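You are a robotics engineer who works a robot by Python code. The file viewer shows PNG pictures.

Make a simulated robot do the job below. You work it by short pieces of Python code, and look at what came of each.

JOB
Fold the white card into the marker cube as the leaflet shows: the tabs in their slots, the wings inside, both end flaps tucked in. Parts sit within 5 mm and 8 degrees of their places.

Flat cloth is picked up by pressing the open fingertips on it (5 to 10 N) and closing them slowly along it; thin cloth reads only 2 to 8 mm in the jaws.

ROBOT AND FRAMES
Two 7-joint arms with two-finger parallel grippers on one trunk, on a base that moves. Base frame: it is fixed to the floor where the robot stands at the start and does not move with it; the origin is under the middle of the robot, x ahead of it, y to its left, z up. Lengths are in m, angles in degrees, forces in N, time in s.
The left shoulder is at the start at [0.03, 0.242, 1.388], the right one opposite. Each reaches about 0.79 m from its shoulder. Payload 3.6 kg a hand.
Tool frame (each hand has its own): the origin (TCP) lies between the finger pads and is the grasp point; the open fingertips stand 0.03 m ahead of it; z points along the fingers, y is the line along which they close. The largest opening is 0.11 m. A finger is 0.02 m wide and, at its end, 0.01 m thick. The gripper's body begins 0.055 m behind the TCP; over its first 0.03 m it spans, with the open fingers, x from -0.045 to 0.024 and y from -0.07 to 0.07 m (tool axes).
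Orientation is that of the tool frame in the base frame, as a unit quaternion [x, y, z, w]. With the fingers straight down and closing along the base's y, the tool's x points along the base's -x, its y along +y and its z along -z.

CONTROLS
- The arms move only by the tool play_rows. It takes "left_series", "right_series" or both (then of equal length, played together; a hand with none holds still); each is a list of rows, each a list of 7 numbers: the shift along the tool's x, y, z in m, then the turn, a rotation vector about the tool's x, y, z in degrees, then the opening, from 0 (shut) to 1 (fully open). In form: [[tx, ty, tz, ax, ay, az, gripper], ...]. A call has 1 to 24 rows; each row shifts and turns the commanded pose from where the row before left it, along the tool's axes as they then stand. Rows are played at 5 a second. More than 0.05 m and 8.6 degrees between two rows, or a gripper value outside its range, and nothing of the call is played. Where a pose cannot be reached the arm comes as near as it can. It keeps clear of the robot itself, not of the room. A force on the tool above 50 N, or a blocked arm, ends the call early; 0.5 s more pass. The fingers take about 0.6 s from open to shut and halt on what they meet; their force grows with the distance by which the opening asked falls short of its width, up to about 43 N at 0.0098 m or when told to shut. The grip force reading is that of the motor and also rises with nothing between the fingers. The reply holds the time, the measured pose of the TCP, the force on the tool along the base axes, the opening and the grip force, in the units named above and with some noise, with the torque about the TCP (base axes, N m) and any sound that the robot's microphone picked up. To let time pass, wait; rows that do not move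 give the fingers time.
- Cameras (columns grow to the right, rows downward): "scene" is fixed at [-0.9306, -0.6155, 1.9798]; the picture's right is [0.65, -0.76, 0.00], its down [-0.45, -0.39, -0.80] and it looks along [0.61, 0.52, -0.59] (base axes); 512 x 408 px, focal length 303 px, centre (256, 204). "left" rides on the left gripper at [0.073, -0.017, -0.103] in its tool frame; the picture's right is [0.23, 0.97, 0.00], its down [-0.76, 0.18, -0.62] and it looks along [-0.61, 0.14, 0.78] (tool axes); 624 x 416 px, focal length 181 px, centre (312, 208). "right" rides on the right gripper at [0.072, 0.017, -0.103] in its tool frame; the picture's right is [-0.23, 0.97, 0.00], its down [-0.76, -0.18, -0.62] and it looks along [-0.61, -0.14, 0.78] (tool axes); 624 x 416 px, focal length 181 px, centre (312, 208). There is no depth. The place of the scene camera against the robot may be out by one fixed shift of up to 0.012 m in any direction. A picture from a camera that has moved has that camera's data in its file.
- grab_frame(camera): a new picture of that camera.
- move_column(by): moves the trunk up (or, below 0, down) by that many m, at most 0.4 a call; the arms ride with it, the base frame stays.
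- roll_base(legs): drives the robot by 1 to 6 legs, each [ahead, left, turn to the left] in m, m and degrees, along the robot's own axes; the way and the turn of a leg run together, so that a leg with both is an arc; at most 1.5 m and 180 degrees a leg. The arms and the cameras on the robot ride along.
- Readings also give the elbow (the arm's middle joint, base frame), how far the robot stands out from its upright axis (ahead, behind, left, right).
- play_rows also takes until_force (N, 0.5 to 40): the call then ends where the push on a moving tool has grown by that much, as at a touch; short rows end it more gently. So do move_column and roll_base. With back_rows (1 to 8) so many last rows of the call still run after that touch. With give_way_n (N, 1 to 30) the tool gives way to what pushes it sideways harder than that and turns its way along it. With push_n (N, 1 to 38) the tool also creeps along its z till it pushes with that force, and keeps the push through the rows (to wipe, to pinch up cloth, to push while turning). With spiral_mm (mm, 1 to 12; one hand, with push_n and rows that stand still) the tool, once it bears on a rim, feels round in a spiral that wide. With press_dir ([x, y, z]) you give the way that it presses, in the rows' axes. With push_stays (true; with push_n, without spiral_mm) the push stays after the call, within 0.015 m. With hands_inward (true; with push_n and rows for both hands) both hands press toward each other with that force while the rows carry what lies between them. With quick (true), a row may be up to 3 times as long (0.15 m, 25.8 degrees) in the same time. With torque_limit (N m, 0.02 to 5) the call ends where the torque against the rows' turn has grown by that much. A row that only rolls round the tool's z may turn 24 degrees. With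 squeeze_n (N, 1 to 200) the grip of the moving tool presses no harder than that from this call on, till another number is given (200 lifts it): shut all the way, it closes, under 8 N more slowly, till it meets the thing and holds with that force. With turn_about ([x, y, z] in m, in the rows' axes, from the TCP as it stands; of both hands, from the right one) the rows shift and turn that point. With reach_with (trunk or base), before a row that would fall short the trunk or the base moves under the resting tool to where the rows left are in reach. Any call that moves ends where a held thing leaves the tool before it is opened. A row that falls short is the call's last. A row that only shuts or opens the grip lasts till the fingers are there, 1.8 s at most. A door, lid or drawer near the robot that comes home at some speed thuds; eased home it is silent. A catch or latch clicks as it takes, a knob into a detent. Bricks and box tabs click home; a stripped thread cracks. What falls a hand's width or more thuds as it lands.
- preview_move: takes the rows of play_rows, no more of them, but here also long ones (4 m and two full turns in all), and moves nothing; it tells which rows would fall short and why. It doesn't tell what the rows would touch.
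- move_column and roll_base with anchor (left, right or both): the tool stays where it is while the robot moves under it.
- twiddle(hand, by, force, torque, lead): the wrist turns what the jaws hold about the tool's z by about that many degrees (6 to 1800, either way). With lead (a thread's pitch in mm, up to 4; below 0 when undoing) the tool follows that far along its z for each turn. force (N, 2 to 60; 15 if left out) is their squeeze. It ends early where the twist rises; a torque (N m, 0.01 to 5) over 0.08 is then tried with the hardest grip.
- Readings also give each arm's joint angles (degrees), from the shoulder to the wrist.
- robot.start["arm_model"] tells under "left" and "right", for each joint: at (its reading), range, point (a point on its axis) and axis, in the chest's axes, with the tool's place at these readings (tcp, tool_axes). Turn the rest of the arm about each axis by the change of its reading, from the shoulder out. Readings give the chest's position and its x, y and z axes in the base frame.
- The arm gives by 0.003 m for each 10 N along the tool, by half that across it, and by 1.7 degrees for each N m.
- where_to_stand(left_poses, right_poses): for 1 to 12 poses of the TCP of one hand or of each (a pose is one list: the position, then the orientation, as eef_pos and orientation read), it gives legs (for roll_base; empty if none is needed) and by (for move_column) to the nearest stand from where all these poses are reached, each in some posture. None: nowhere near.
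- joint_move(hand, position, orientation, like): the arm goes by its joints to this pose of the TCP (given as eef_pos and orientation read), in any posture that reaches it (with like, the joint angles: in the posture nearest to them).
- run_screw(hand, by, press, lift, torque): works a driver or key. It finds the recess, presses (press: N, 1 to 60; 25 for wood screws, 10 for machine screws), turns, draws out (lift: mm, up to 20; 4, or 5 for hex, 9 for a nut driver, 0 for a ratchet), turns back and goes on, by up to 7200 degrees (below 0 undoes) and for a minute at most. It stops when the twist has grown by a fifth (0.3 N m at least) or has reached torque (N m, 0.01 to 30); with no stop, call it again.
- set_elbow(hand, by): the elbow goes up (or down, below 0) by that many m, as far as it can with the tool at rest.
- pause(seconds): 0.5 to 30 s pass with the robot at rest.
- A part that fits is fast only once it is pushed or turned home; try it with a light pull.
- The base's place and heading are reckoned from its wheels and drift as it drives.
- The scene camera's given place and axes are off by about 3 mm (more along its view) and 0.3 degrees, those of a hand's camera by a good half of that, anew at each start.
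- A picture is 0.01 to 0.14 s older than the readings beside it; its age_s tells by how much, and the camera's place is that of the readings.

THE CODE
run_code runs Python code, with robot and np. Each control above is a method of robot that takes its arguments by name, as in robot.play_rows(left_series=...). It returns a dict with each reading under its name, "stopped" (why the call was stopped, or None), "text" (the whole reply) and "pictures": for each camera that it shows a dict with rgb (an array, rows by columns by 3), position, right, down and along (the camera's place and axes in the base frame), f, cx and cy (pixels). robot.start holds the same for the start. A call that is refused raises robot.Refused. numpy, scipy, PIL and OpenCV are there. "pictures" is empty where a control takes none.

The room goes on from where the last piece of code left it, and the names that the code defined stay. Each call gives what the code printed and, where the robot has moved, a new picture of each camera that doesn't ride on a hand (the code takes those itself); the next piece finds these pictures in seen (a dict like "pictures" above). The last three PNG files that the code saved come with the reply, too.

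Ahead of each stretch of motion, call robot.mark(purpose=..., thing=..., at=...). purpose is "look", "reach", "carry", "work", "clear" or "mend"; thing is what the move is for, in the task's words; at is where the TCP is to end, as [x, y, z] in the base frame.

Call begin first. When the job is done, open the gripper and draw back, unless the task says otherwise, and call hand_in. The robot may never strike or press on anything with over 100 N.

Request:
begin()

```text
The code runs in /workdir/runs/start0.
t: 0.0
left_eef_pos: [0.343, 0.0684, 1.1418]
left_orientation: [-0.001, 1.0, -0.001, 0.0]
left_wrist_force: [0.3, 0.6, 0.3]
left_moment: [-0.01, -0.01, 0.01]
left_opening: 0.11
left_finger_force: 0.1
left_joint angles: [79.3, 26.9, -88.0, 117.7, 115.4, -112.3, 127.2]
left_elbow: [0.3145, 0.355, 1.3285]
right_eef_pos: [0.4413, -0.3389, 1.1416]
right_orientation: [0.0, 1.0, 0.001, 0.0]
right_wrist_force: [0.0, -0.9, -0.2]
right_moment: [0.01, 0.0, 0.02]
right_opening: 0.11
right_finger_force: 0.1
right_joint angles: [51.3, -23.4, 45.7, 101.6, 53.0, 161.7, 53.3]
right_elbow: [0.2666, -0.1373, 1.2165]
trunk travel left (down, up): [-0.502, 0.261]
robot x, y, heading: [-0.0006, 0.0002, -0.0]
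stands out: [0.499, 0.282, 0.414, 0.408]
chest position: [0.0106, 0.0003, 1.3897]
chest axes: [[0.9996, 0.0, -0.0275], [0.0, 1.0, 0.0], [0.0275, 0.0, 0.9996]]
at 0 s; pictures: scene
```

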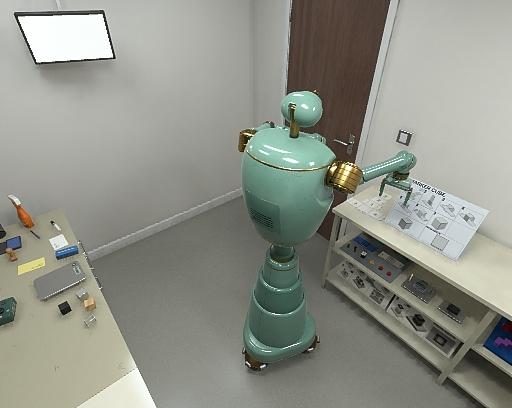

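```python
from PIL import Image
import cv2, json
def save(p,name,scale=2):
    im=Image.fromarray(p['rgb'].astype(np.uint8))
    if scale!=1: im=im.resize((im.width*scale,im.height*scale),Image.LANCZOS)
    im.save(name)
P={}
for c in ['scene','left','right']:
    r=robot.grab_frame(camera=c)
    P[c]=r['pictures'][c]
    save(P[c],c+'.png',2 if c!='scene' else 3)
    print({k:v for k,v in P[c].items() if k!='rgb'})
print(robot.start.keys())
print(robot.start['arm_model'])
```

```text
{'position': array([-0.9306, -0.6155,  1.9798]), 'right': array([ 0.6526, -0.7577,  0.    ]), 'down': array([-0.4508, -0.3882, -0.8038]), 'along': array([ 0.6091,  0.5245, -0.5949]), 'f': 302.7, 'cx': 256.0, 'cy': 204.0, 'age_s': 0.106}
{'position': array([0.2701, 0.0538, 1.2458]), 'right': array([-2.288e-01,  9.734e-01,  1.000e-04]), 'down': array([0.7619, 0.1789, 0.6225]), 'along': array([ 0.606 ,  0.1425, -0.7826]), 'f': 181.0, 'cx': 312.0, 'cy': 208.0, 'age_s': 0.042}
{'position': array([ 0.3679, -0.3198,  1.244 ]), 'right': array([ 0.228 ,  0.9736, -0.0011]), 'down': array([ 0.7625, -0.1778,  0.622 ]), 'along': array([ 0.6055, -0.1427, -0.783 ]), 'f': 181.0, 'cx': 312.0, 'cy': 208.0, 'age_s': 0.025}
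dict_keys(['stopped', 'text', 't', 'left_eef_pos', 'left_orientation', 'left_wrist_force', 'left_moment', 'left_opening', 'left_finger_force', 'left_joint angles', 'left_elbow', 'right_eef_pos', 'right_orientation', 'right_wrist_force', 'right_moment', 'right_opening', 'right_finger_force', 'right_joint angles', 'right_elbow', 'trunk travel left (down, up)', 'robot x, y, heading', 'stands out', 'chest position', 'chest axes', 'pictures', 'arm_model'])
{'left': {'at': [79.33, 26.87, -87.96, 117.67, 115.44, -112.28, 127.16], 'range': [[-66.0, 170.0], [-23.0, 147.0], [-147.0, 147.0], [2.0, 144.0], [-164.0, 164.0], [-164.0, 164.0], [-172.0, 172.0]], 'point': [[0.0194, 0.1737, 0.0002], [0.0194, 0.2417, 0.0002], [0.1014, 0.284, -0.0152], [0.306, 0.3568, -0.0526], [0.334, 0.2643, -0.0544], [0.3325, 0.0685, -0.0478], [0.334, 0.0686, -0.1028]], 'axis': [[0.0, -1.0, 0.0], [0.1847, 0.0, 0.9828], [-0.8767, -0.452, 0.1647], [-0.1687, -0.0317, -0.9852], [0.008, 0.9994, -0.0336], [-0.704, 0.5223, 0.4813], [-0.0273, -0.0004, 0.9996]], 'slides': [False, False, False, False, False, False, False], 'tcp': [0.3377, 0.0686, -0.2377], 'tool_axes': [[-0.9996, -0.0009, -0.0273], [-0.0009, 1.0, 0.0003], [0.0273, 0.0004, -0.9996]]}, 'right': {'at': [51.33, -23.41, 45.67, 101.58, 52.99, 161.71, 53.27], 'range': [[-66.0, 170.0], [-23.0, 147.0], [-147.0, 147.0], [2.0, 144.0], [-164.0, 164.0], [-164.0, 164.0], [-172.0, 172.0]], 'point': [[0.0194, -0.1737, 0.0002], [0.0194, -0.2417, 0.0002], [0.0865, -0.2045, -0.0534], [0.2622, -0.1369, -0.1678], [0.3327, -0.196, -0.1382], [0.4309, -0.3376, -0.045], [0.4324, -0.3376, -0.1]], 'axis': [[0.0, -1.0, 0.0], [-0.6245, 0.0, -0.781], [0.7167, 0.3973, -0.5731], [-0.2299, -0.6413, -0.732], [0.5011, -0.7228, 0.4759], [0.7077, -0.5178, -0.4807], [0.0279, 0.0001, -0.9996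]], 'slides': [False, False, False, False, False, False, False], 'tcp': [0.4362, -0.3375, -0.2349], 'tool_axes': [[-0.9996, 0.0, -0.0279], [0.0, 1.0, 0.0001], [0.0279, 0.0001, -0.9996]]}}
at 0 s; pictures: scene.png, left.png, right.png
```

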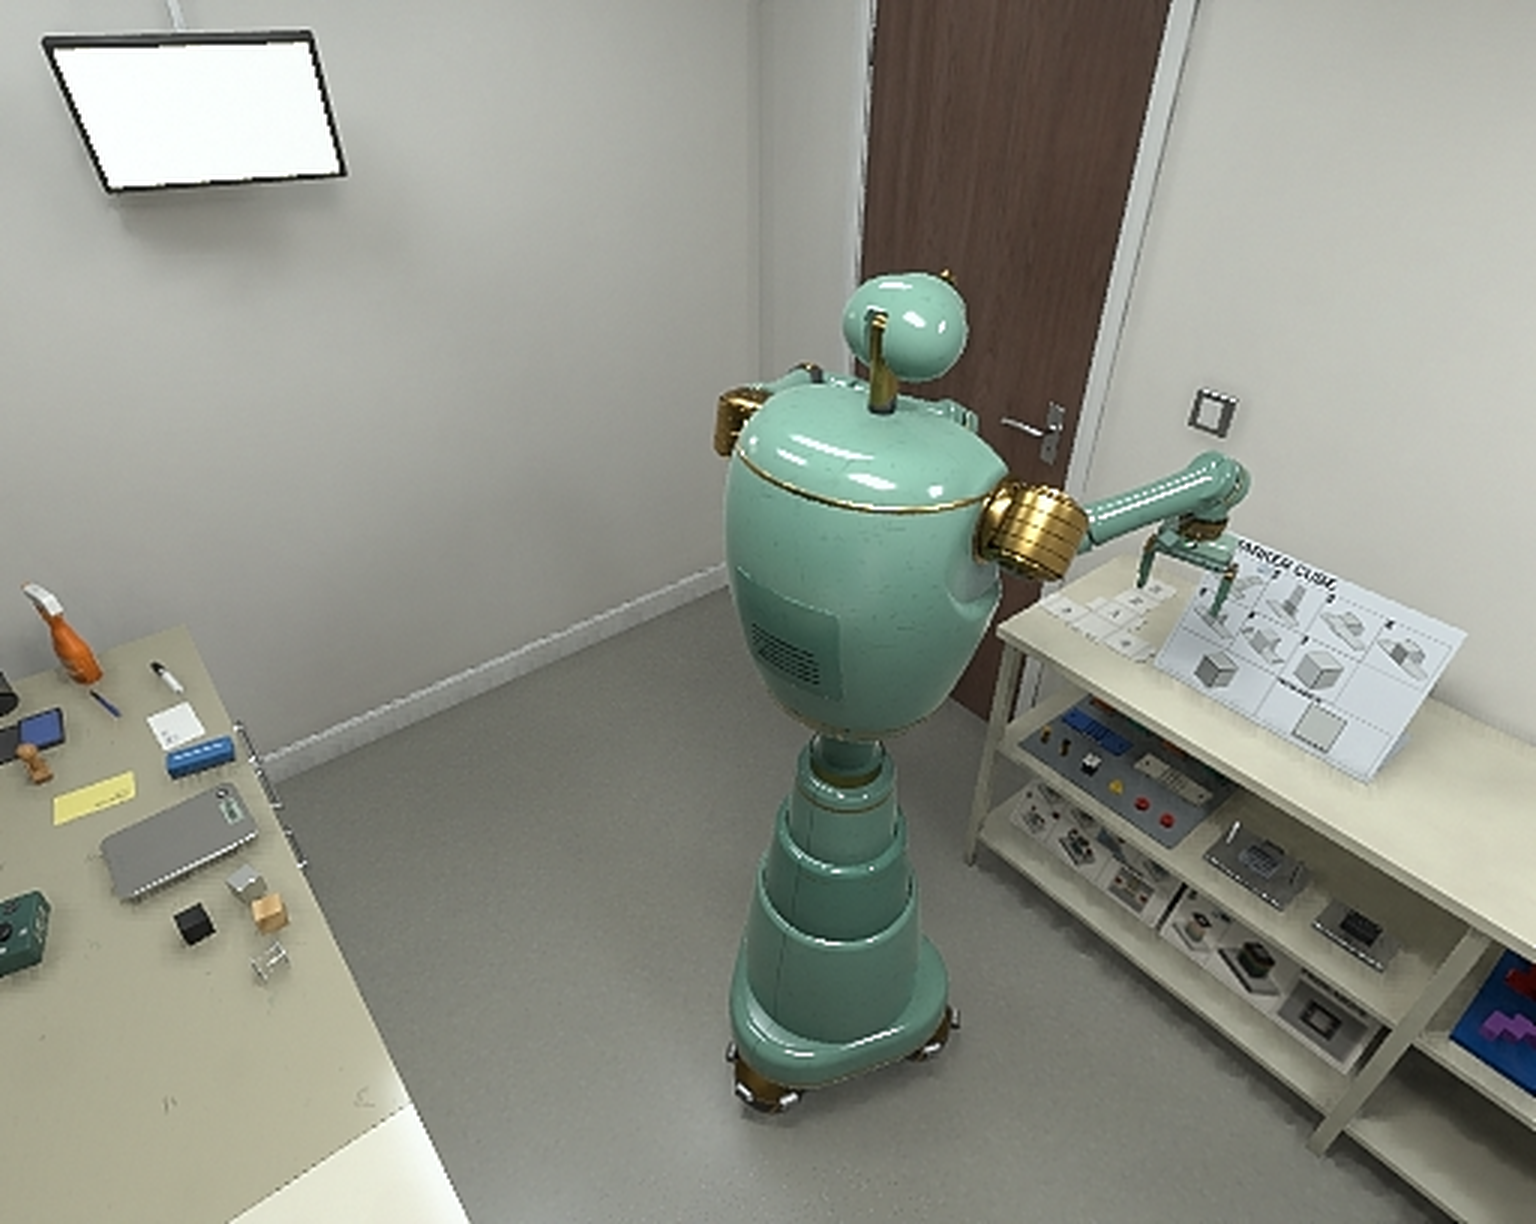

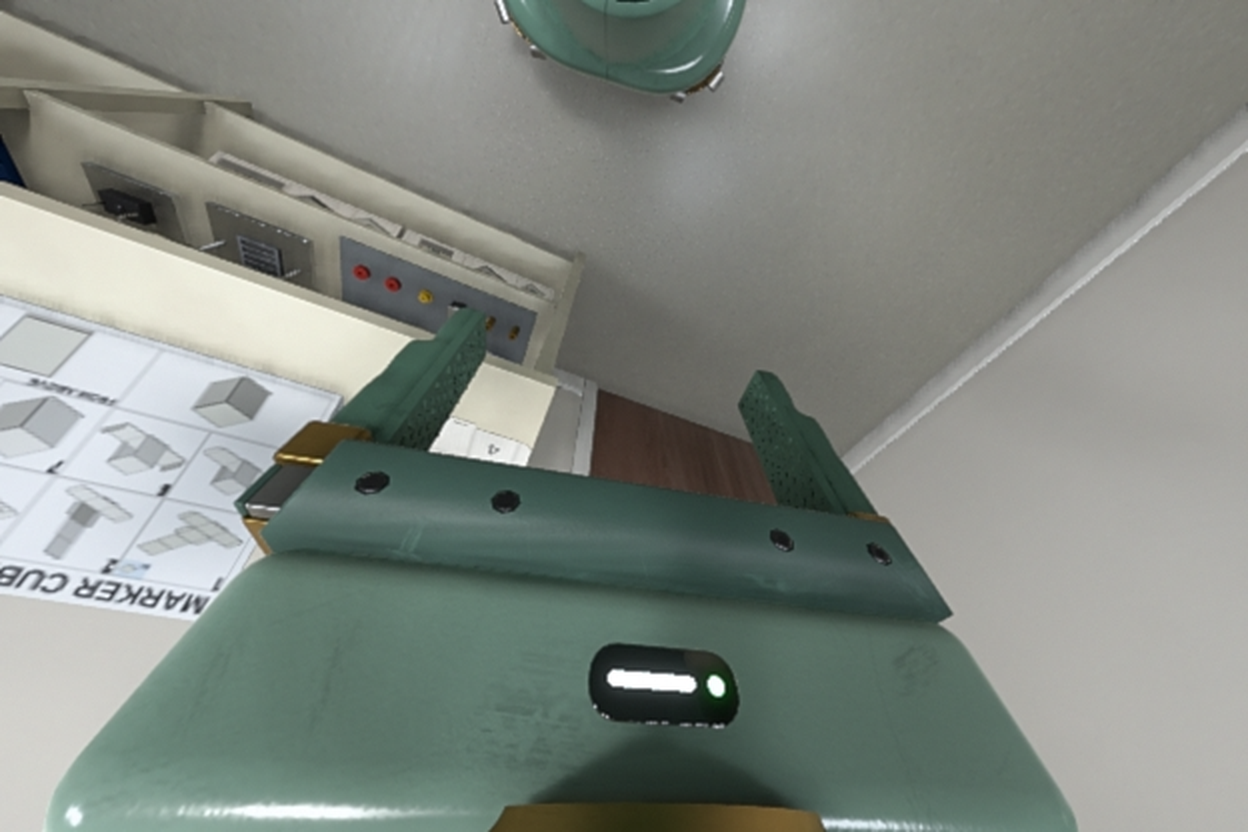

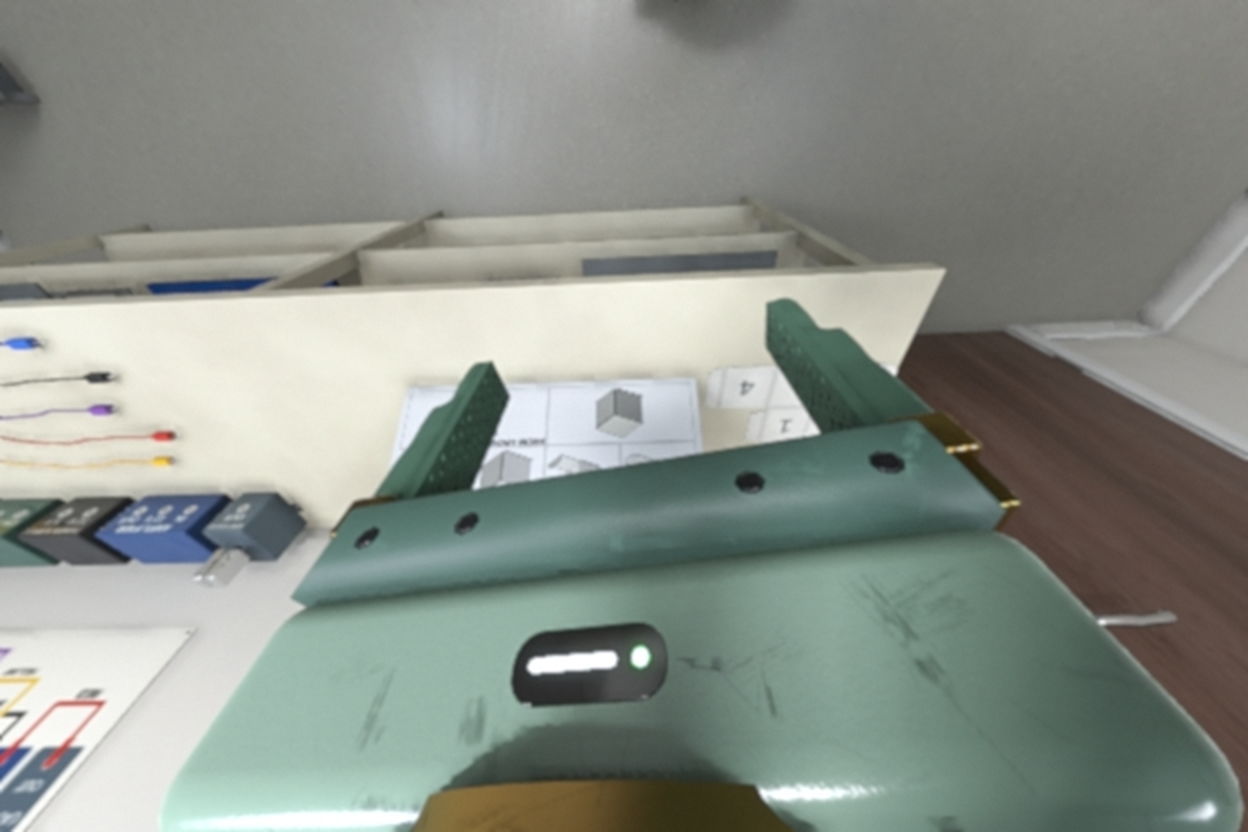

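```python
def crop(p,box,name,scale=6,rot=False):
    a=p['rgb'] if isinstance(p,dict) else p
    im=Image.fromarray(np.clip(a,0,255).astype(np.uint8)).crop(box)
    im=im.resize((int(im.width*scale),int(im.height*scale)),Image.BICUBIC)
    if rot: im=im.rotate(180)
    im.save(name)
def grab(c,n=6):
    ps=[robot.grab_frame(camera=c)['pictures'][c] for i in range(n)]
    p=dict(ps[-1]); p['rgb']=np.mean([q['rgb'].astype(float) for q in ps],0)
    for k in ['position','right','down','along']: p[k]=np.mean([q[k] for q in ps],0)
    return p
S0=grab('scene',10);L0=grab('left',10);R0=grab('right',10)
crop(S0,(330,165,500,275),'a.png',8)
crop(L0,(0,130,190,320),'b.png',6,True)
crop(R0,(190,120,480,260),'c.png',5,True)
print(robot.grab_frame(camera='scene')['text'])
```

```text
taken
at 0 s; pictures: a.png, b.png, c.png
```

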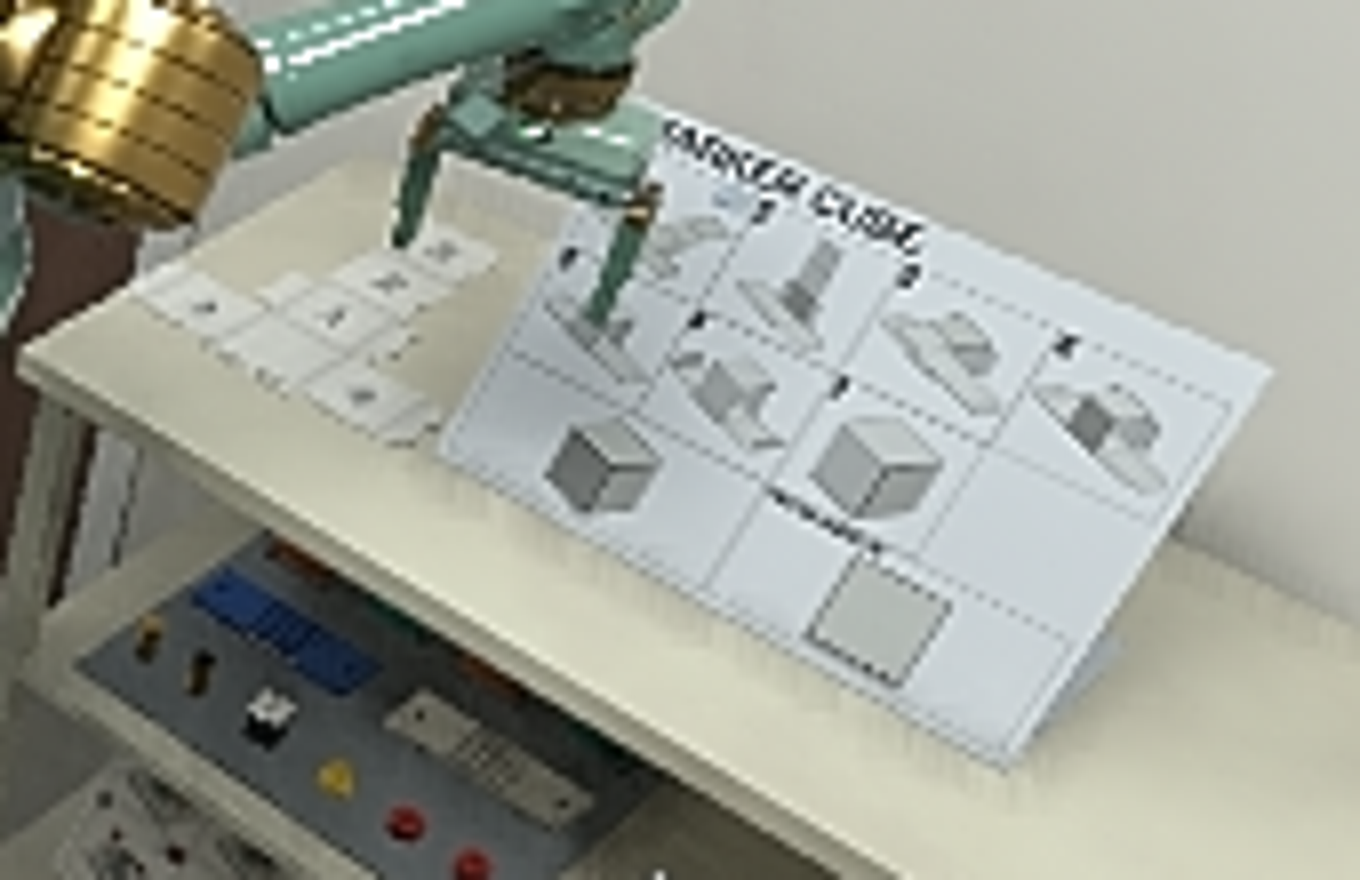

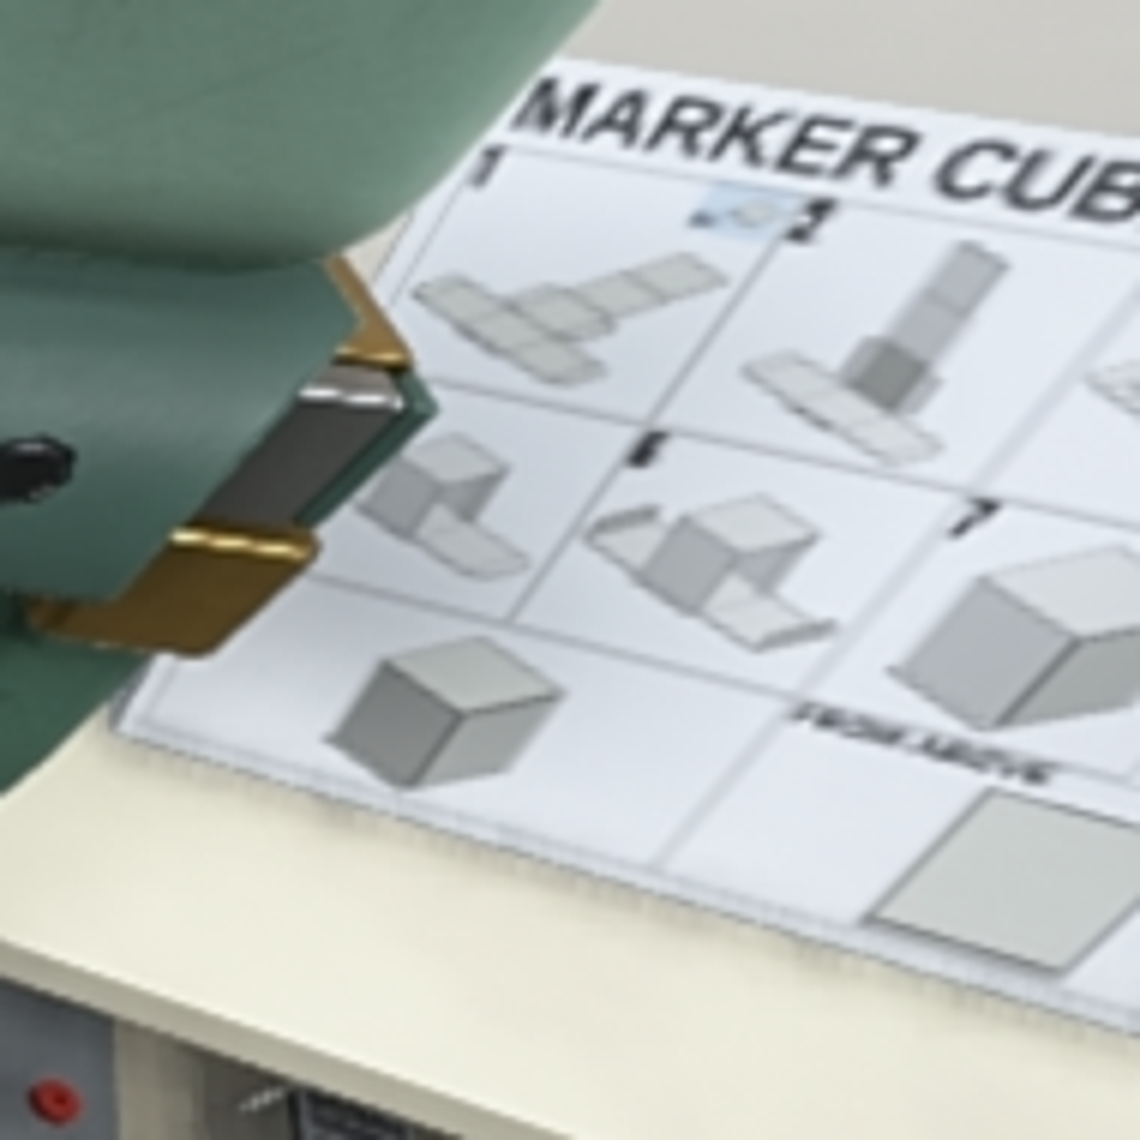

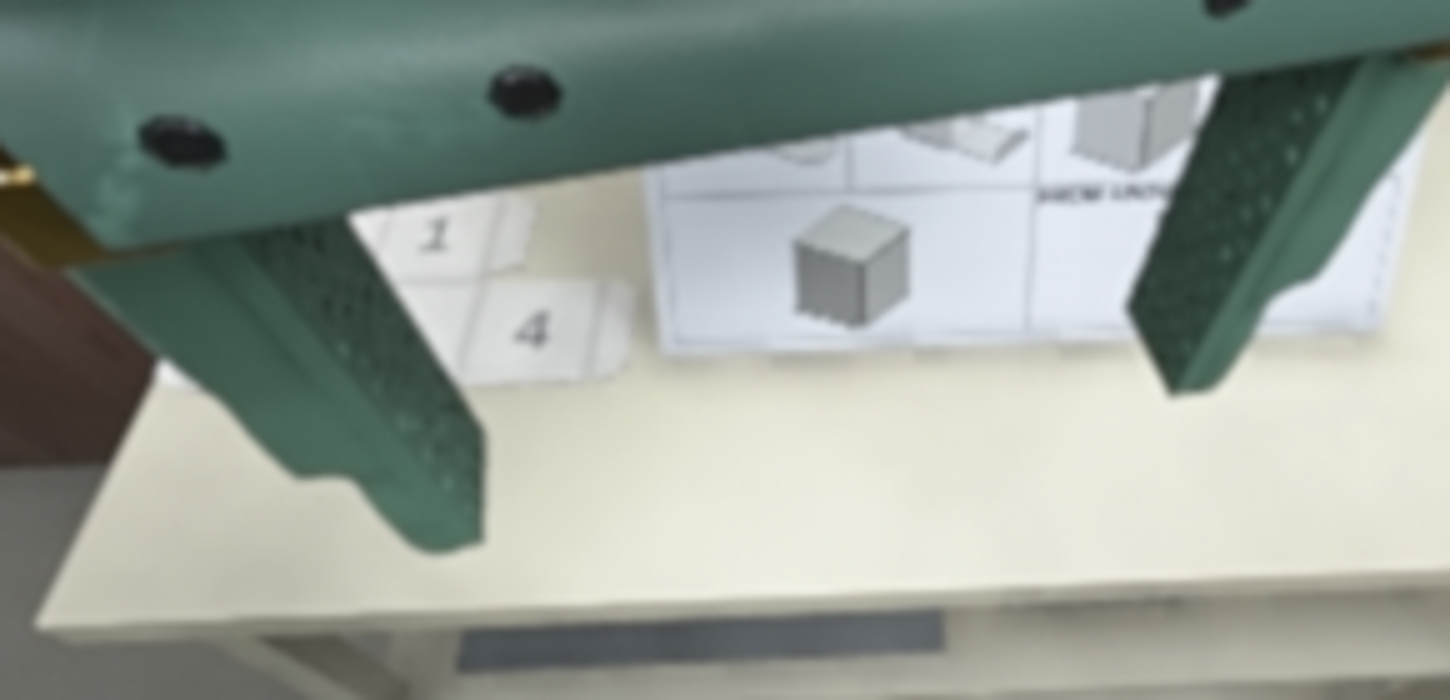

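```python
from scipy.spatial.transform import Rotation as Rot, Slerp
np.set_printoptions(precision=4,suppress=True,linewidth=160)
def ray(p,u,v):
    d=p['along']+p['right']*(u-p['cx'])/p['f']+p['down']*(v-p['cy'])/p['f']
    return np.array(p['position']),d/np.linalg.norm(d)
def tri(*obs):
    A=np.zeros((3,3));b=np.zeros(3);rs=[]
    for p,u,v in obs:
        o,d=ray(p,u,v);M=np.eye(3)-np.outer(d,d);A+=M;b+=M@o;rs.append((o,M))
    x=np.linalg.solve(A,b)
    return x,[round(float(np.linalg.norm(M@(x-o))),4) for o,M in rs]
def onz(p,u,v,z):
    o,d=ray(p,u,v);return o+d*(z-o[2])/d[2]
def proj(p,X):
    X=np.asarray(X,float)-p['position'];z=X@p['along']
    return np.stack([p['cx']+p['f']*(X@p['right'])/z,p['cy']+p['f']*(X@p['down'])/z],-1)
print('corner',tri((S0,330+18/8,165+350/8),(R0,480-38/5,260-627/5),(L0,278,193)))
print('4',tri((S0,330+362/8,165+397/8),(R0,480-533/5,260-329/5)))
print('1',tri((S0,330+333/8,165+317/8),(R0,480-435/5,260-234/5)))
print('leaf bl',tri((S0,330+438/8,165+452/8),(R0,480-660/5,260-357/5),(L0,190-108/6,320-730/6)))
print('leaf br',tri((S0,330+1010/8,165+772/8),(R0,480-1385/5,260-330/5)))
print('4L',tri((S0,330+205/8,165+307/8),(L0,247,224.5)))
print('leaf 2',tri((S0,330+765/8,165+210/8),(L0,190-812/6,320-222/6)))
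print('leaf 7',tri((S0,330+840/8,165+385/8),(L0,190-975/6,320-517/6)))
```

```text
corner (array([0.5868, 0.0279, 0.7857]), [0.0075, 0.0023, 0.0068])
4 (array([ 0.7289, -0.2023,  0.7638]), [0.0012, 0.0012])
1 (array([ 0.8428, -0.1317,  0.7458]), [0.0007, 0.0007])
leaf bl (array([ 0.6702, -0.2831,  0.7948]), [0.0065, 0.0013, 0.0077])
leaf br (array([ 0.5831, -0.6976,  0.7998]), [0.0043, 0.0043])
4L (array([ 0.7347, -0.0621,  0.7908]), [0.0075, 0.0075])
leaf 2 (array([ 0.7681, -0.4163,  1.0287]), [0.007, 0.007])
leaf 7 (array([ 0.7092, -0.5077,  0.9537]), [0.0071, 0.0071])
at 0 s; pictures: none, as the robot has not moved
```

```python
def rect(p,o,ex,ey,w,h,res):
    # picture with columns along ex, rows along ey, starting at o
    us,vs=np.meshgrid(np.arange(int(w/res))*res,np.arange(int(h/res))*res)
    X=np.asarray(o)+us[...,None]*np.asarray(ex)+vs[...,None]*np.asarray(ey)
    uv=proj(p,X).astype(np.float32)-0.5
    z=(X-p['position'])@p['along']; uv[z<=0.001]=-1000
    return np.clip(cv2.remap(p['rgb'].astype(np.float32),uv[...,0],uv[...,1],cv2.INTER_CUBIC),0,255).astype(np.uint8)
ims=[rect(p,[1.15,0.2,0.785],[0,-1,0],[-1,0,0],1.0,0.8,0.002) for p in (S0,R0,L0)]
Image.fromarray(np.hstack(ims)).save('a.png')
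for p,pts in ((R0,[(472,134),(0,154)]),(S0,[(332,208.5),(511,306)]),(L0,[(278,193),(0,98)])):
    a,b=[onz(p,u,v,0.785) for u,v in pts]; print(a,b,np.degrees(np.arctan2(*(a-b)[:2])))
# base front
print(onz(L0,312,42,0.15),onz(L0,340,50,0.05))
```

```text
[0.5869 0.0297 0.785 ] [ 0.3608 -1.1592  0.785 ] 10.766594078385001
[0.578  0.0313 0.785 ] [ 0.4591 -0.9531  0.785 ] 6.891286757495476
[0.5937 0.0233 0.785 ] [ 0.4834 -0.5987  0.785 ] 10.059206145634564
[0.195  0.0363 0.15  ] [0.1849 0.1773 0.05  ]
at 0 s; pictures: a.png
```

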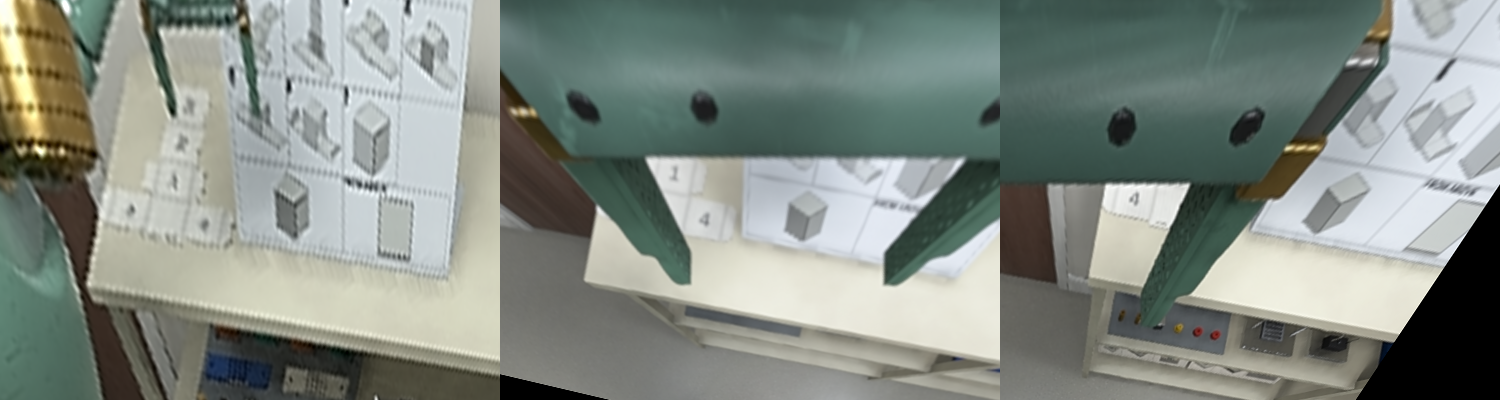

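```python
robot.mark(purpose="reach",thing="white card",at=[0.59,-0.035,1.14])
r=robot.roll_base(legs=[[0.235,-0.012,-10.8]])
print(r['text'])
L1=grab('left');R1=grab('right')
crop(L1,(0,0,624,416),'a.png',2,True);crop(R1,(0,0,624,416),'b.png',2,True)
```

```text
t: 3.7
left_eef_pos: [0.5781, -0.0323, 1.1413]
left_orientation: [0.094, 0.996, 0.001, -0.001]
left_wrist_force: [0.6, 0.9, 0.3]
left_moment: [0.01, 0.0, 0.0]
left_opening: 0.11
left_finger_force: 0.2
left_joint angles: [79.3, 26.9, -88.0, 117.6, 115.4, -112.3, 127.1]
left_elbow: [0.6059, 0.2558, 1.3256]
right_eef_pos: [0.5987, -0.45, 1.1417]
right_orientation: [0.095, 0.995, 0.0, 0.0]
right_wrist_force: [0.3, 0.0, 0.0]
right_moment: [0.01, -0.01, 0.0]
right_opening: 0.11
right_finger_force: 0.0
right_joint angles: [51.3, -23.4, 45.7, 101.5, 53.0, 161.7, 53.3]
right_elbow: [0.4661, -0.2177, 1.2135]
trunk travel left (down, up): [-0.502, 0.261]
robot x, y, heading: [0.229, -0.0303, -11.1]
stands out: [0.5, 0.287, 0.414, 0.408]
chest position: [0.2405, -0.0368, 1.3883]
chest axes: [[0.9816, -0.189, -0.0278], [0.1891, 0.982, 0.0001], [0.0272, -0.0053, 0.9996]]
at 4 s; pictures: scene, a.png, b.png
```

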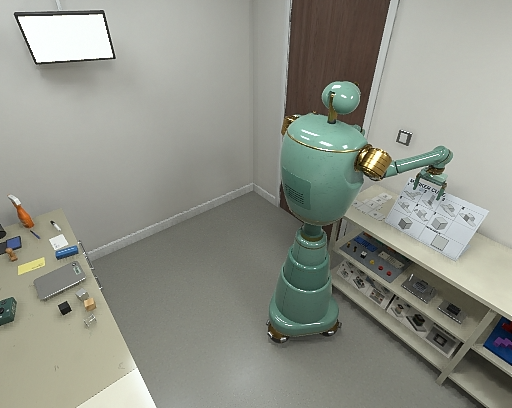

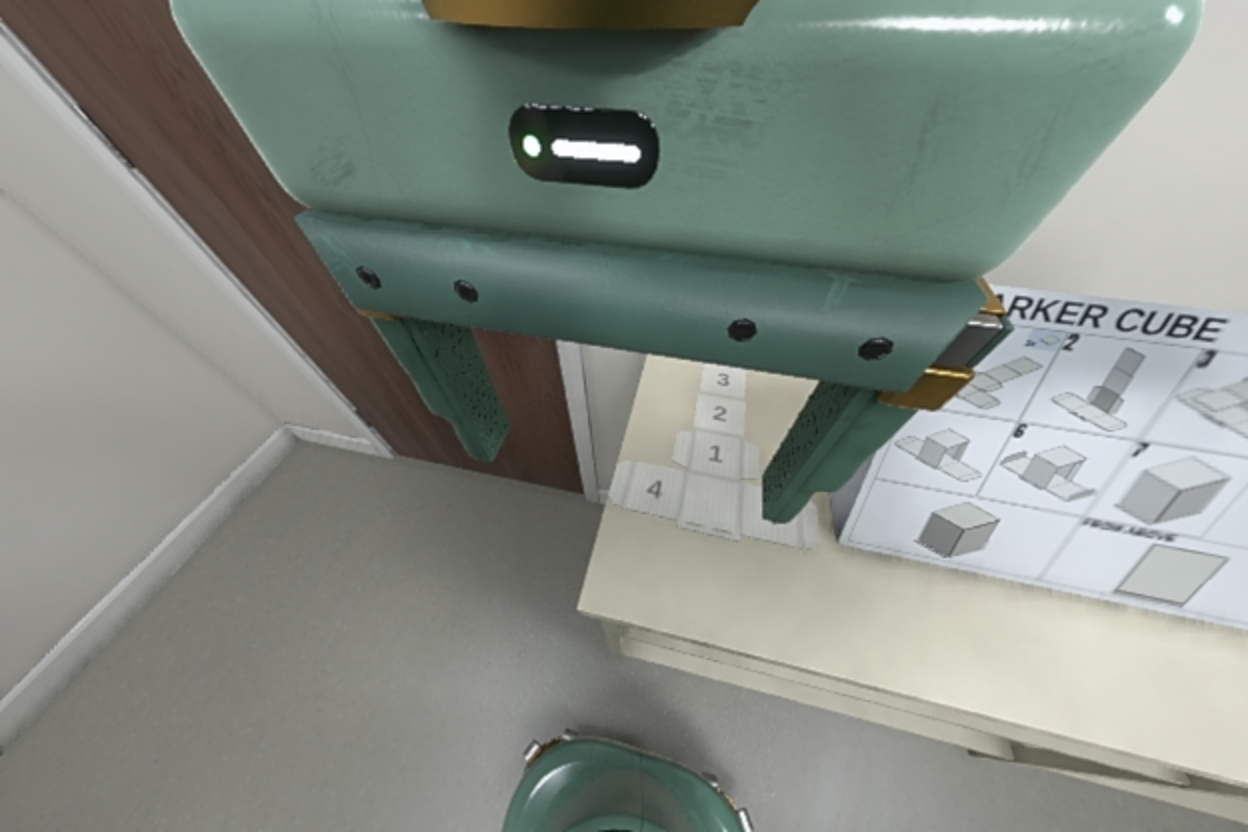

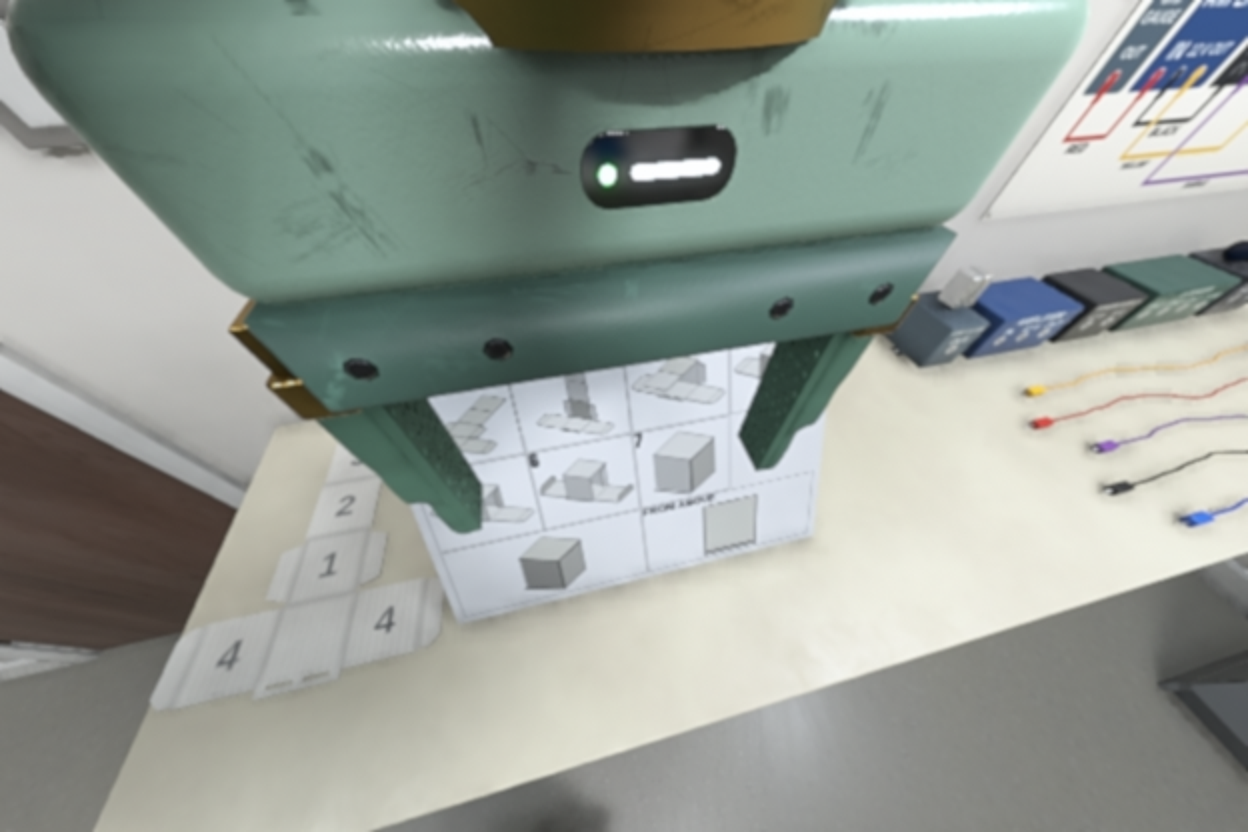

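```python
def f2(u,v): return 624-u/2,416-v/2
for n,a,b in [('4L',(655,489),(230,656)),('1',(715,453),(329,564)),('2',(720,413),(345,505)),('leaf bl',(838,545),(459,624)),('6',(1019,430),(534,461)),('7',(1138,449),(638,440)),('fl',(677,526),(254,698)),('fr',(740,539),(337,679)),('cube',(967,531),(560,563))]:
    print(n,tri((L1,*f2(*a)),(R1,*f2(*b))))
print('corner',tri((L1,*f2(578,610)),(L0,278,193)), tri((L1,*f2(578,610)),(R0,472.4,134.6)))
print('backcorner',tri((L1,*f2(648,355)),(R1,*f2(277,425))),onz(R1,*f2(277,425),0.785))
ims=[rect(p,[1.05,0.05,0.785],[0,-1,0],[-1,0,0],0.36,0.42,0.0005) for p in (L1,R1)]
Image.fromarray(np.hstack(ims)).save('a.png')
```

```text
4L (array([ 0.7321, -0.0661,  0.7995]), [0.0007, 0.0007])
1 (array([ 0.7932, -0.1539,  0.7993]), [0.0007, 0.0007])
2 (array([ 0.867 , -0.17  ,  0.8011]), [0.0007, 0.0007])
leaf bl (array([ 0.6646, -0.2867,  0.8025]), [0.0003, 0.0003])
6 (array([ 0.7302, -0.4163,  0.9535]), [0.0017, 0.0017])
7 (array([ 0.7121, -0.5161,  0.9531]), [0.0015, 0.0015])
fl (array([ 0.6825, -0.0934,  0.7977]), [0.0006, 0.0006])
fr (array([ 0.666 , -0.169 ,  0.8025]), [0.0017, 0.0017])
cube (array([ 0.6665, -0.4066,  0.8507]), [0.002, 0.002])
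corner (array([0.5837, 0.0226, 0.7981]), [0.0018, 0.0018]) (array([0.5828, 0.021 , 0.798 ]), [0.0004, 0.0004])
backcorner (array([ 1.0561, -0.0603,  0.7747]), [0.0189, 0.0189]) [ 1.0732 -0.0582  0.785 ]
at 4 s; pictures: a.png
```

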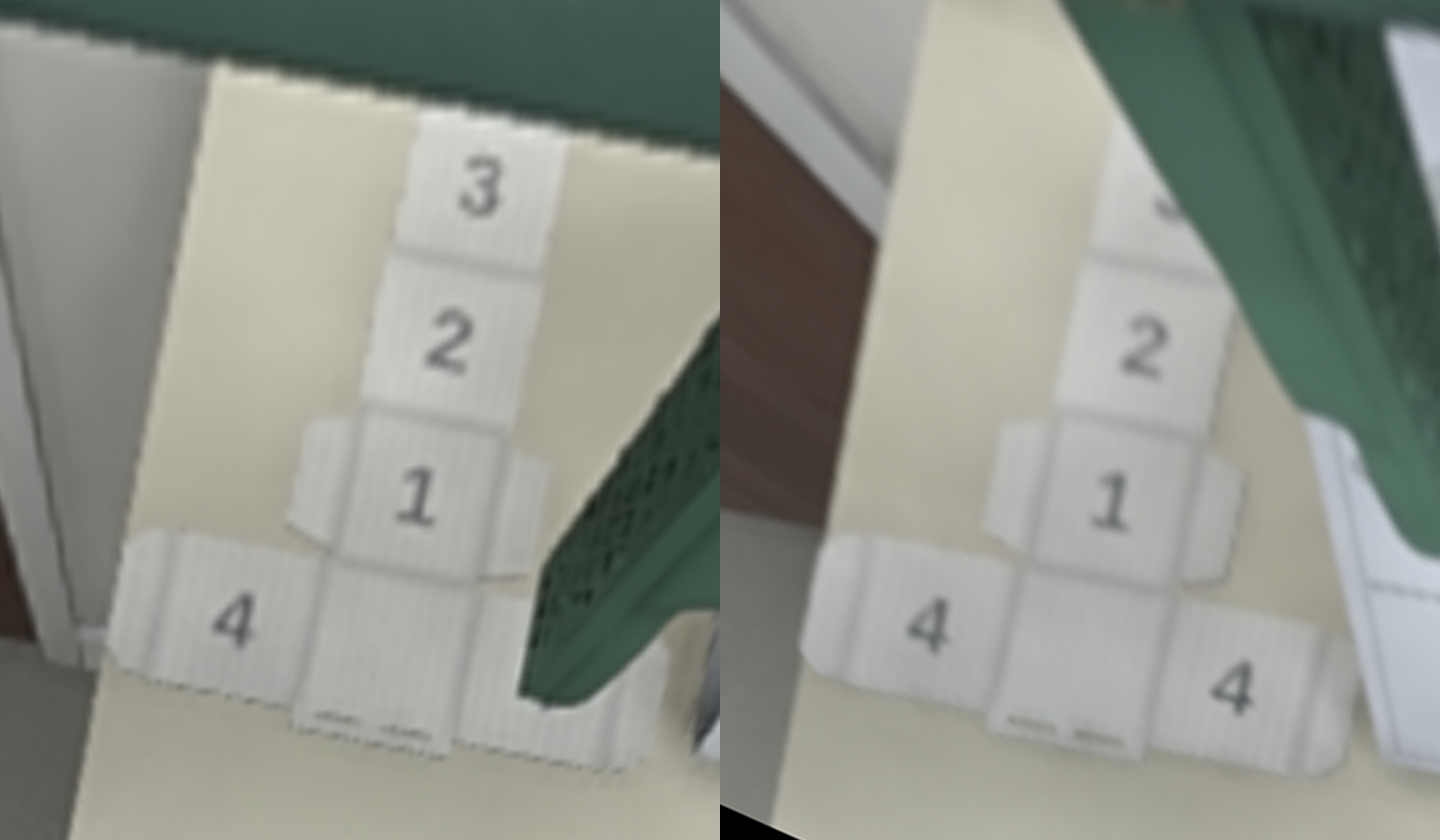

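```python
# work frame W: origin at the card's base panel, x ahead, y left, z up from the table top
WO=np.array([0.717,-0.140,0.798]); WR=Rot.from_euler('z',-11.3,degrees=True)
def w2b(p): return WO+WR.apply(p)
def b2w(p): return WR.inv().apply(np.asarray(p,float)-WO)
def camW(p):
    q=dict(p); q['position']=b2w(p['position'])
    for k in ['right','down','along']: q[k]=WR.inv().apply(p[k])
    return q
def gw(c,n=4): return camW(grab(c,n))
ST={}; CMD={}; GR={'left':1.0,'right':1.0}
def upd(r,reset=()):
    global LAST
    LAST=r
    for h in ('left','right'):
        ST[h]=(b2w(r[h+'_eef_pos']),WR.inv()*Rot.from_quat(r[h+'_orientation']))
        if h in reset or h not in CMD: CMD[h]=ST[h]
def show(r=None):
    r=r or LAST
    print('t',r['t'],'stopped:',r['stopped'])
    for h in ('left','right'):
        p,R=ST[h];M=R.as_matrix()
        print(h,'p',p,'z',M[:,2].round(3),'y',M[:,1].round(3),'F',WR.inv().apply(r[h+'_wrist_force']).round(1),'open',r[h+'_opening'],r[h+'_finger_force'],'err',(p-CMD[h][0]).round(4),round(np.degrees((R.inv()*CMD[h][1]).magnitude()),1))
        print('    q',r[h+'_joint angles'],'elbow',b2w(r[h+'_elbow']).round(3))
    known=('left_','right_','t:','trunk','robot x','stands','chest')
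    for l in r['text'].split('\n'):
        if not l.startswith(known) or 'mean' in l: print('  !',l)
def ori(z,y=None,x=None):
    z=np.array(z,float);z/=np.linalg.norm(z)
    if y is not None:
        y=np.array(y,float);y-=z*(y@z);y/=np.linalg.norm(y);x=np.cross(y,z)
    else:
        x=np.array(x,float);x-=z*(x@z);x/=np.linalg.norm(x);y=np.cross(z,x)
    return Rot.from_matrix(np.stack([x,y,z],1))
def interp(a,b,n,ease=True):
    # a,b: (p,R,g)
    s=np.arange(1,n+1)/n
    if ease: s=0.5*s+0.5*(3*s**2-2*s**3)
    rv=(a[1].inv()*b[1]).as_rotvec()
    return [(np.asarray(a[0])+(np.asarray(b[0])-np.asarray(a[0]))*t,a[1]*Rot.from_rotvec(rv*t),a[2]+(b[2]-a[2])*t) for t in s]
def nrows(a,b,dl=0.03,da=6.5):
    return max(1,int(np.ceil(max(np.linalg.norm(np.asarray(b[0])-a[0])/dl,np.degrees((a[1].inv()*b[1]).magnitude())/da))))
def cur(h): return (CMD[h][0],CMD[h][1],GR[h])
def torows(h,poses,start=None):
    p,R=(start or cur(h))[:2];rows=[]
    for q,S,g in poses:
        rows.append([float(v) for v in [*R.inv().apply(np.asarray(q)-p),*np.degrees((R.inv()*S).as_rotvec()),np.clip(g,0,1)]]);p,R=np.asarray(q,float),S
    return rows
def pad(L,R):
    if L and R:
        n=max(len(L),len(R));L=L+[L[-1]]*(n-len(L));R=R+[R[-1]]*(n-len(R))
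    return L,R
def play(L=None,R=None,quiet=False,**kw):
    L,R=pad(L,R);n=len(L or R);k=int(np.ceil(n/24));m=int(np.ceil(n/k))
    for i in range(0,n,m):
        a={}
        for h,s in (('left',L),('right',R)):
            if s: a[h+'_series']=torows(h,s[i:i+m])
        r=robot.play_rows(**a,**kw)
        hs=[]
        for h,s in (('left',L),('right',R)):
            if s:
                e=s[i:i+m][-1];CMD[h]=(np.asarray(e[0],float),e[1]);GR[h]=e[2];hs.append(h)
        upd(r,hs if (r['stopped'] or 'push_n' in kw or 'give_way_n' in kw) else ())
        if r['stopped']: break
        if i+m<n:
            for l in r['text'].split('\n'):
                if 'sound' in l or 'short' in l: print('  !',l)
    if not quiet or r['stopped']: show(r)
    return r
def prev(L=None,R=None):
    L,R=pad(L,R);a={}
    for h,s in (('left',L),('right',R)):
        if s: a[h+'_series']=torows(h,s)
    r=robot.preview_move(**a);print(r['text']);return r
def path(h,wps,dl=0.03,da=6.5,start=None):
    a=start or cur(h);out=[]
    for b in wps:
        out+=interp(a,b,nrows(a,b,dl,da),ease=len(wps)==1);a=b
    return out
def mark(purpose,thing,p): robot.mark(purpose=purpose,thing=thing,at=[float(v) for v in w2b(p)])
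upd(r)
robot.mark(purpose="reach",thing="white card",at=[0.58,-0.03,1.02])
r=robot.move_column(by=-0.12);upd(r,('left','right'));show();print(r['chest position'],r['chest axes'],b2w(r['chest position']))
L2=gw('left');R2=gw('right')
crop(L2,(0,0,624,416),'a.png',2,True);crop(R2,(0,0,624,416),'b.png',2,True)
```

```text
t 5.7 stopped: None
left p [-0.1566  0.0789  0.224 ] z [-0.     0.002 -1.   ] y [-0.009  1.     0.002] F [ 0.1 -0.4 -0.2] open 0.11 0.0 err [0. 0. 0.] 0.0
    q [103.9, 23.8, -110.4, 121.7, 113.0, -84.8, 121.3] elbow [-0.156  0.353  0.504]
right p [-0.0523 -0.3284  0.2068] z [-0.04   0.002 -0.999] y [-0.007  1.     0.002] F [-0.9  1.1 -0.5] open 0.11 0.0 err [0. 0. 0.] 0.0
    q [51.7, -23.5, 45.5, 103.0, 50.4, 164.6, 49.8] elbow [-0.219 -0.124  0.279]
[0.2581, -0.0399, 1.2685] [[0.9785, -0.1883, -0.0837], [0.189, 0.982, 0.0], [0.0822, -0.0158, 0.9965]] [-0.4696  0.0082  0.4705]
at 6 s; pictures: scene, a.png, b.png
```

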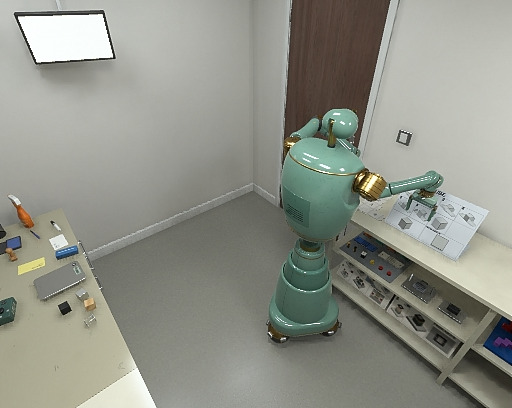

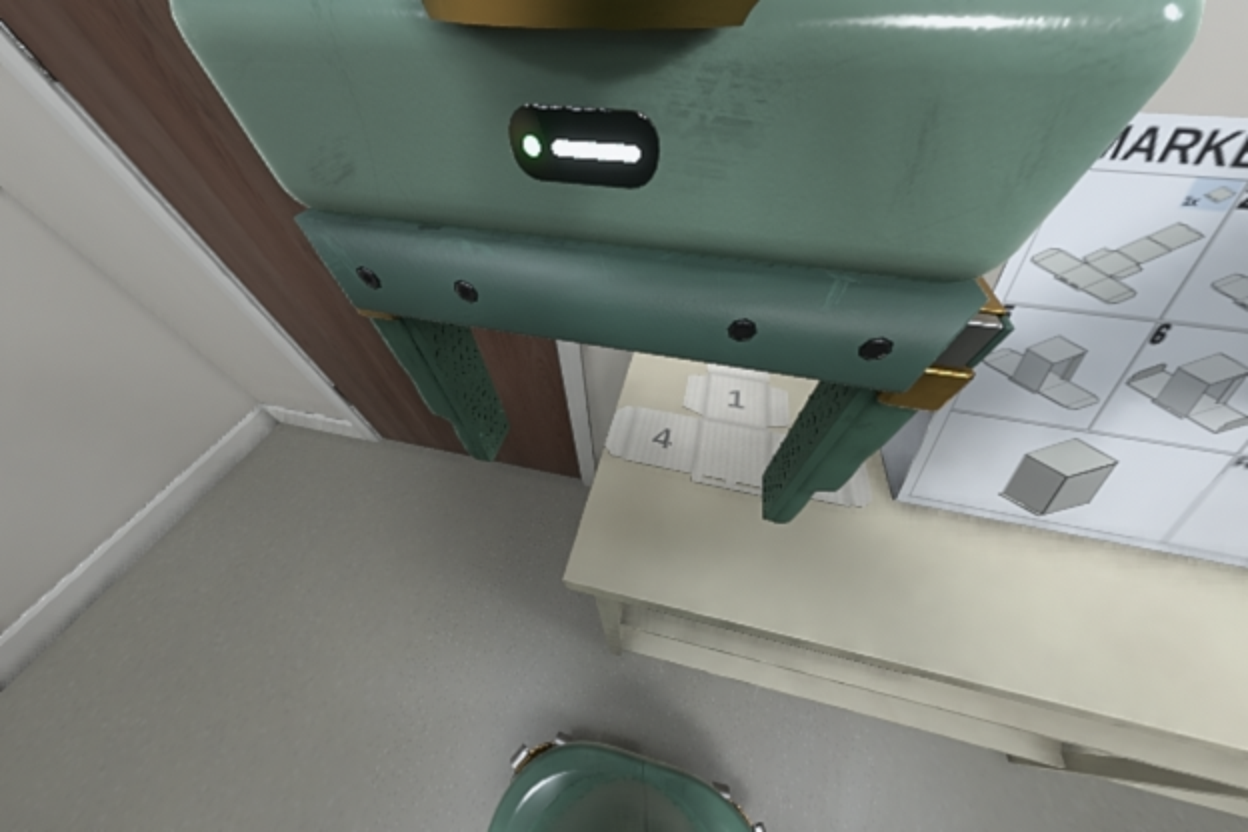

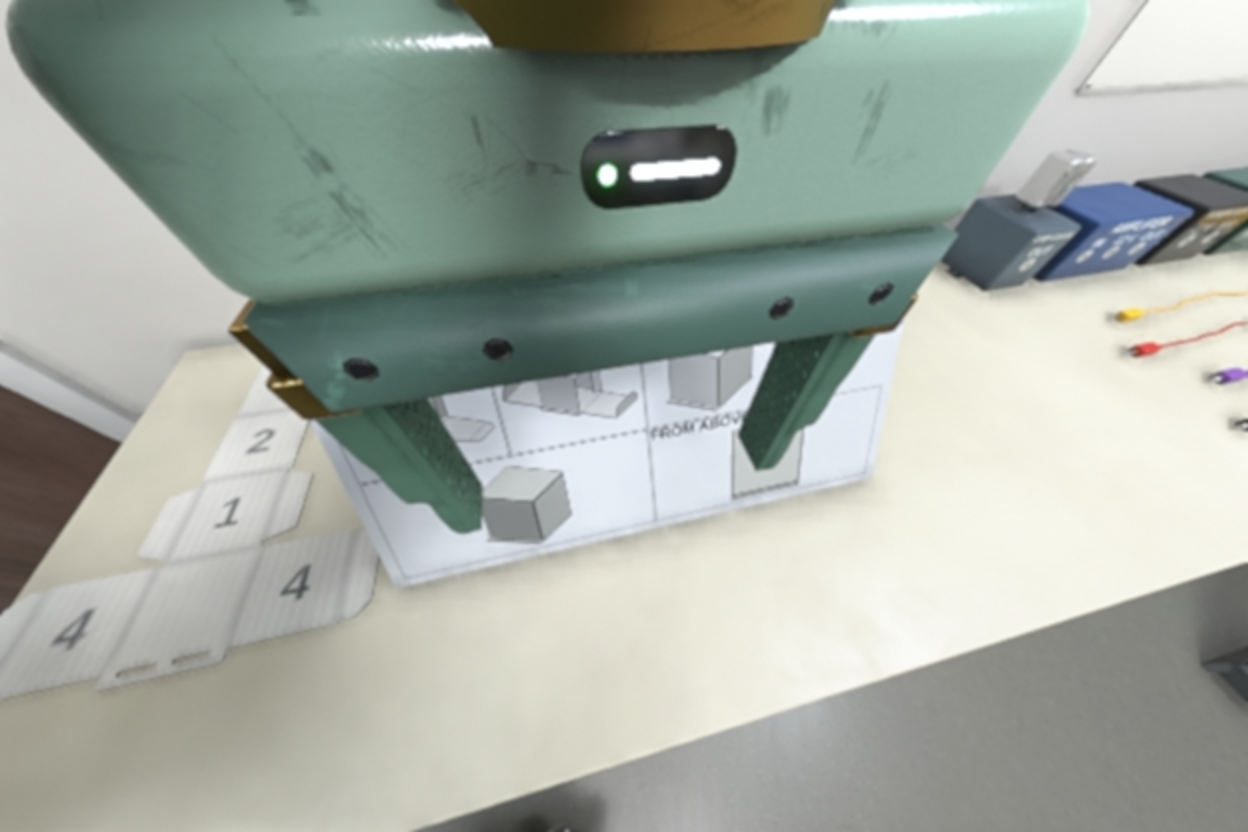

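```python
def pitch(a): a=np.radians(a);return ori([np.sin(a),0,-np.cos(a)],y=[0,1,0])
Lp=interp(cur('left'),(np.array([0.07,0.02,0.13]),pitch(28),1),10)
Rp=interp(cur('right'),(np.array([0.0,-0.38,0.25]),pitch(50),1),10)
prev(Lp,Rp)
```

```text
every row is in reach
at 6 s; pictures: scene
```

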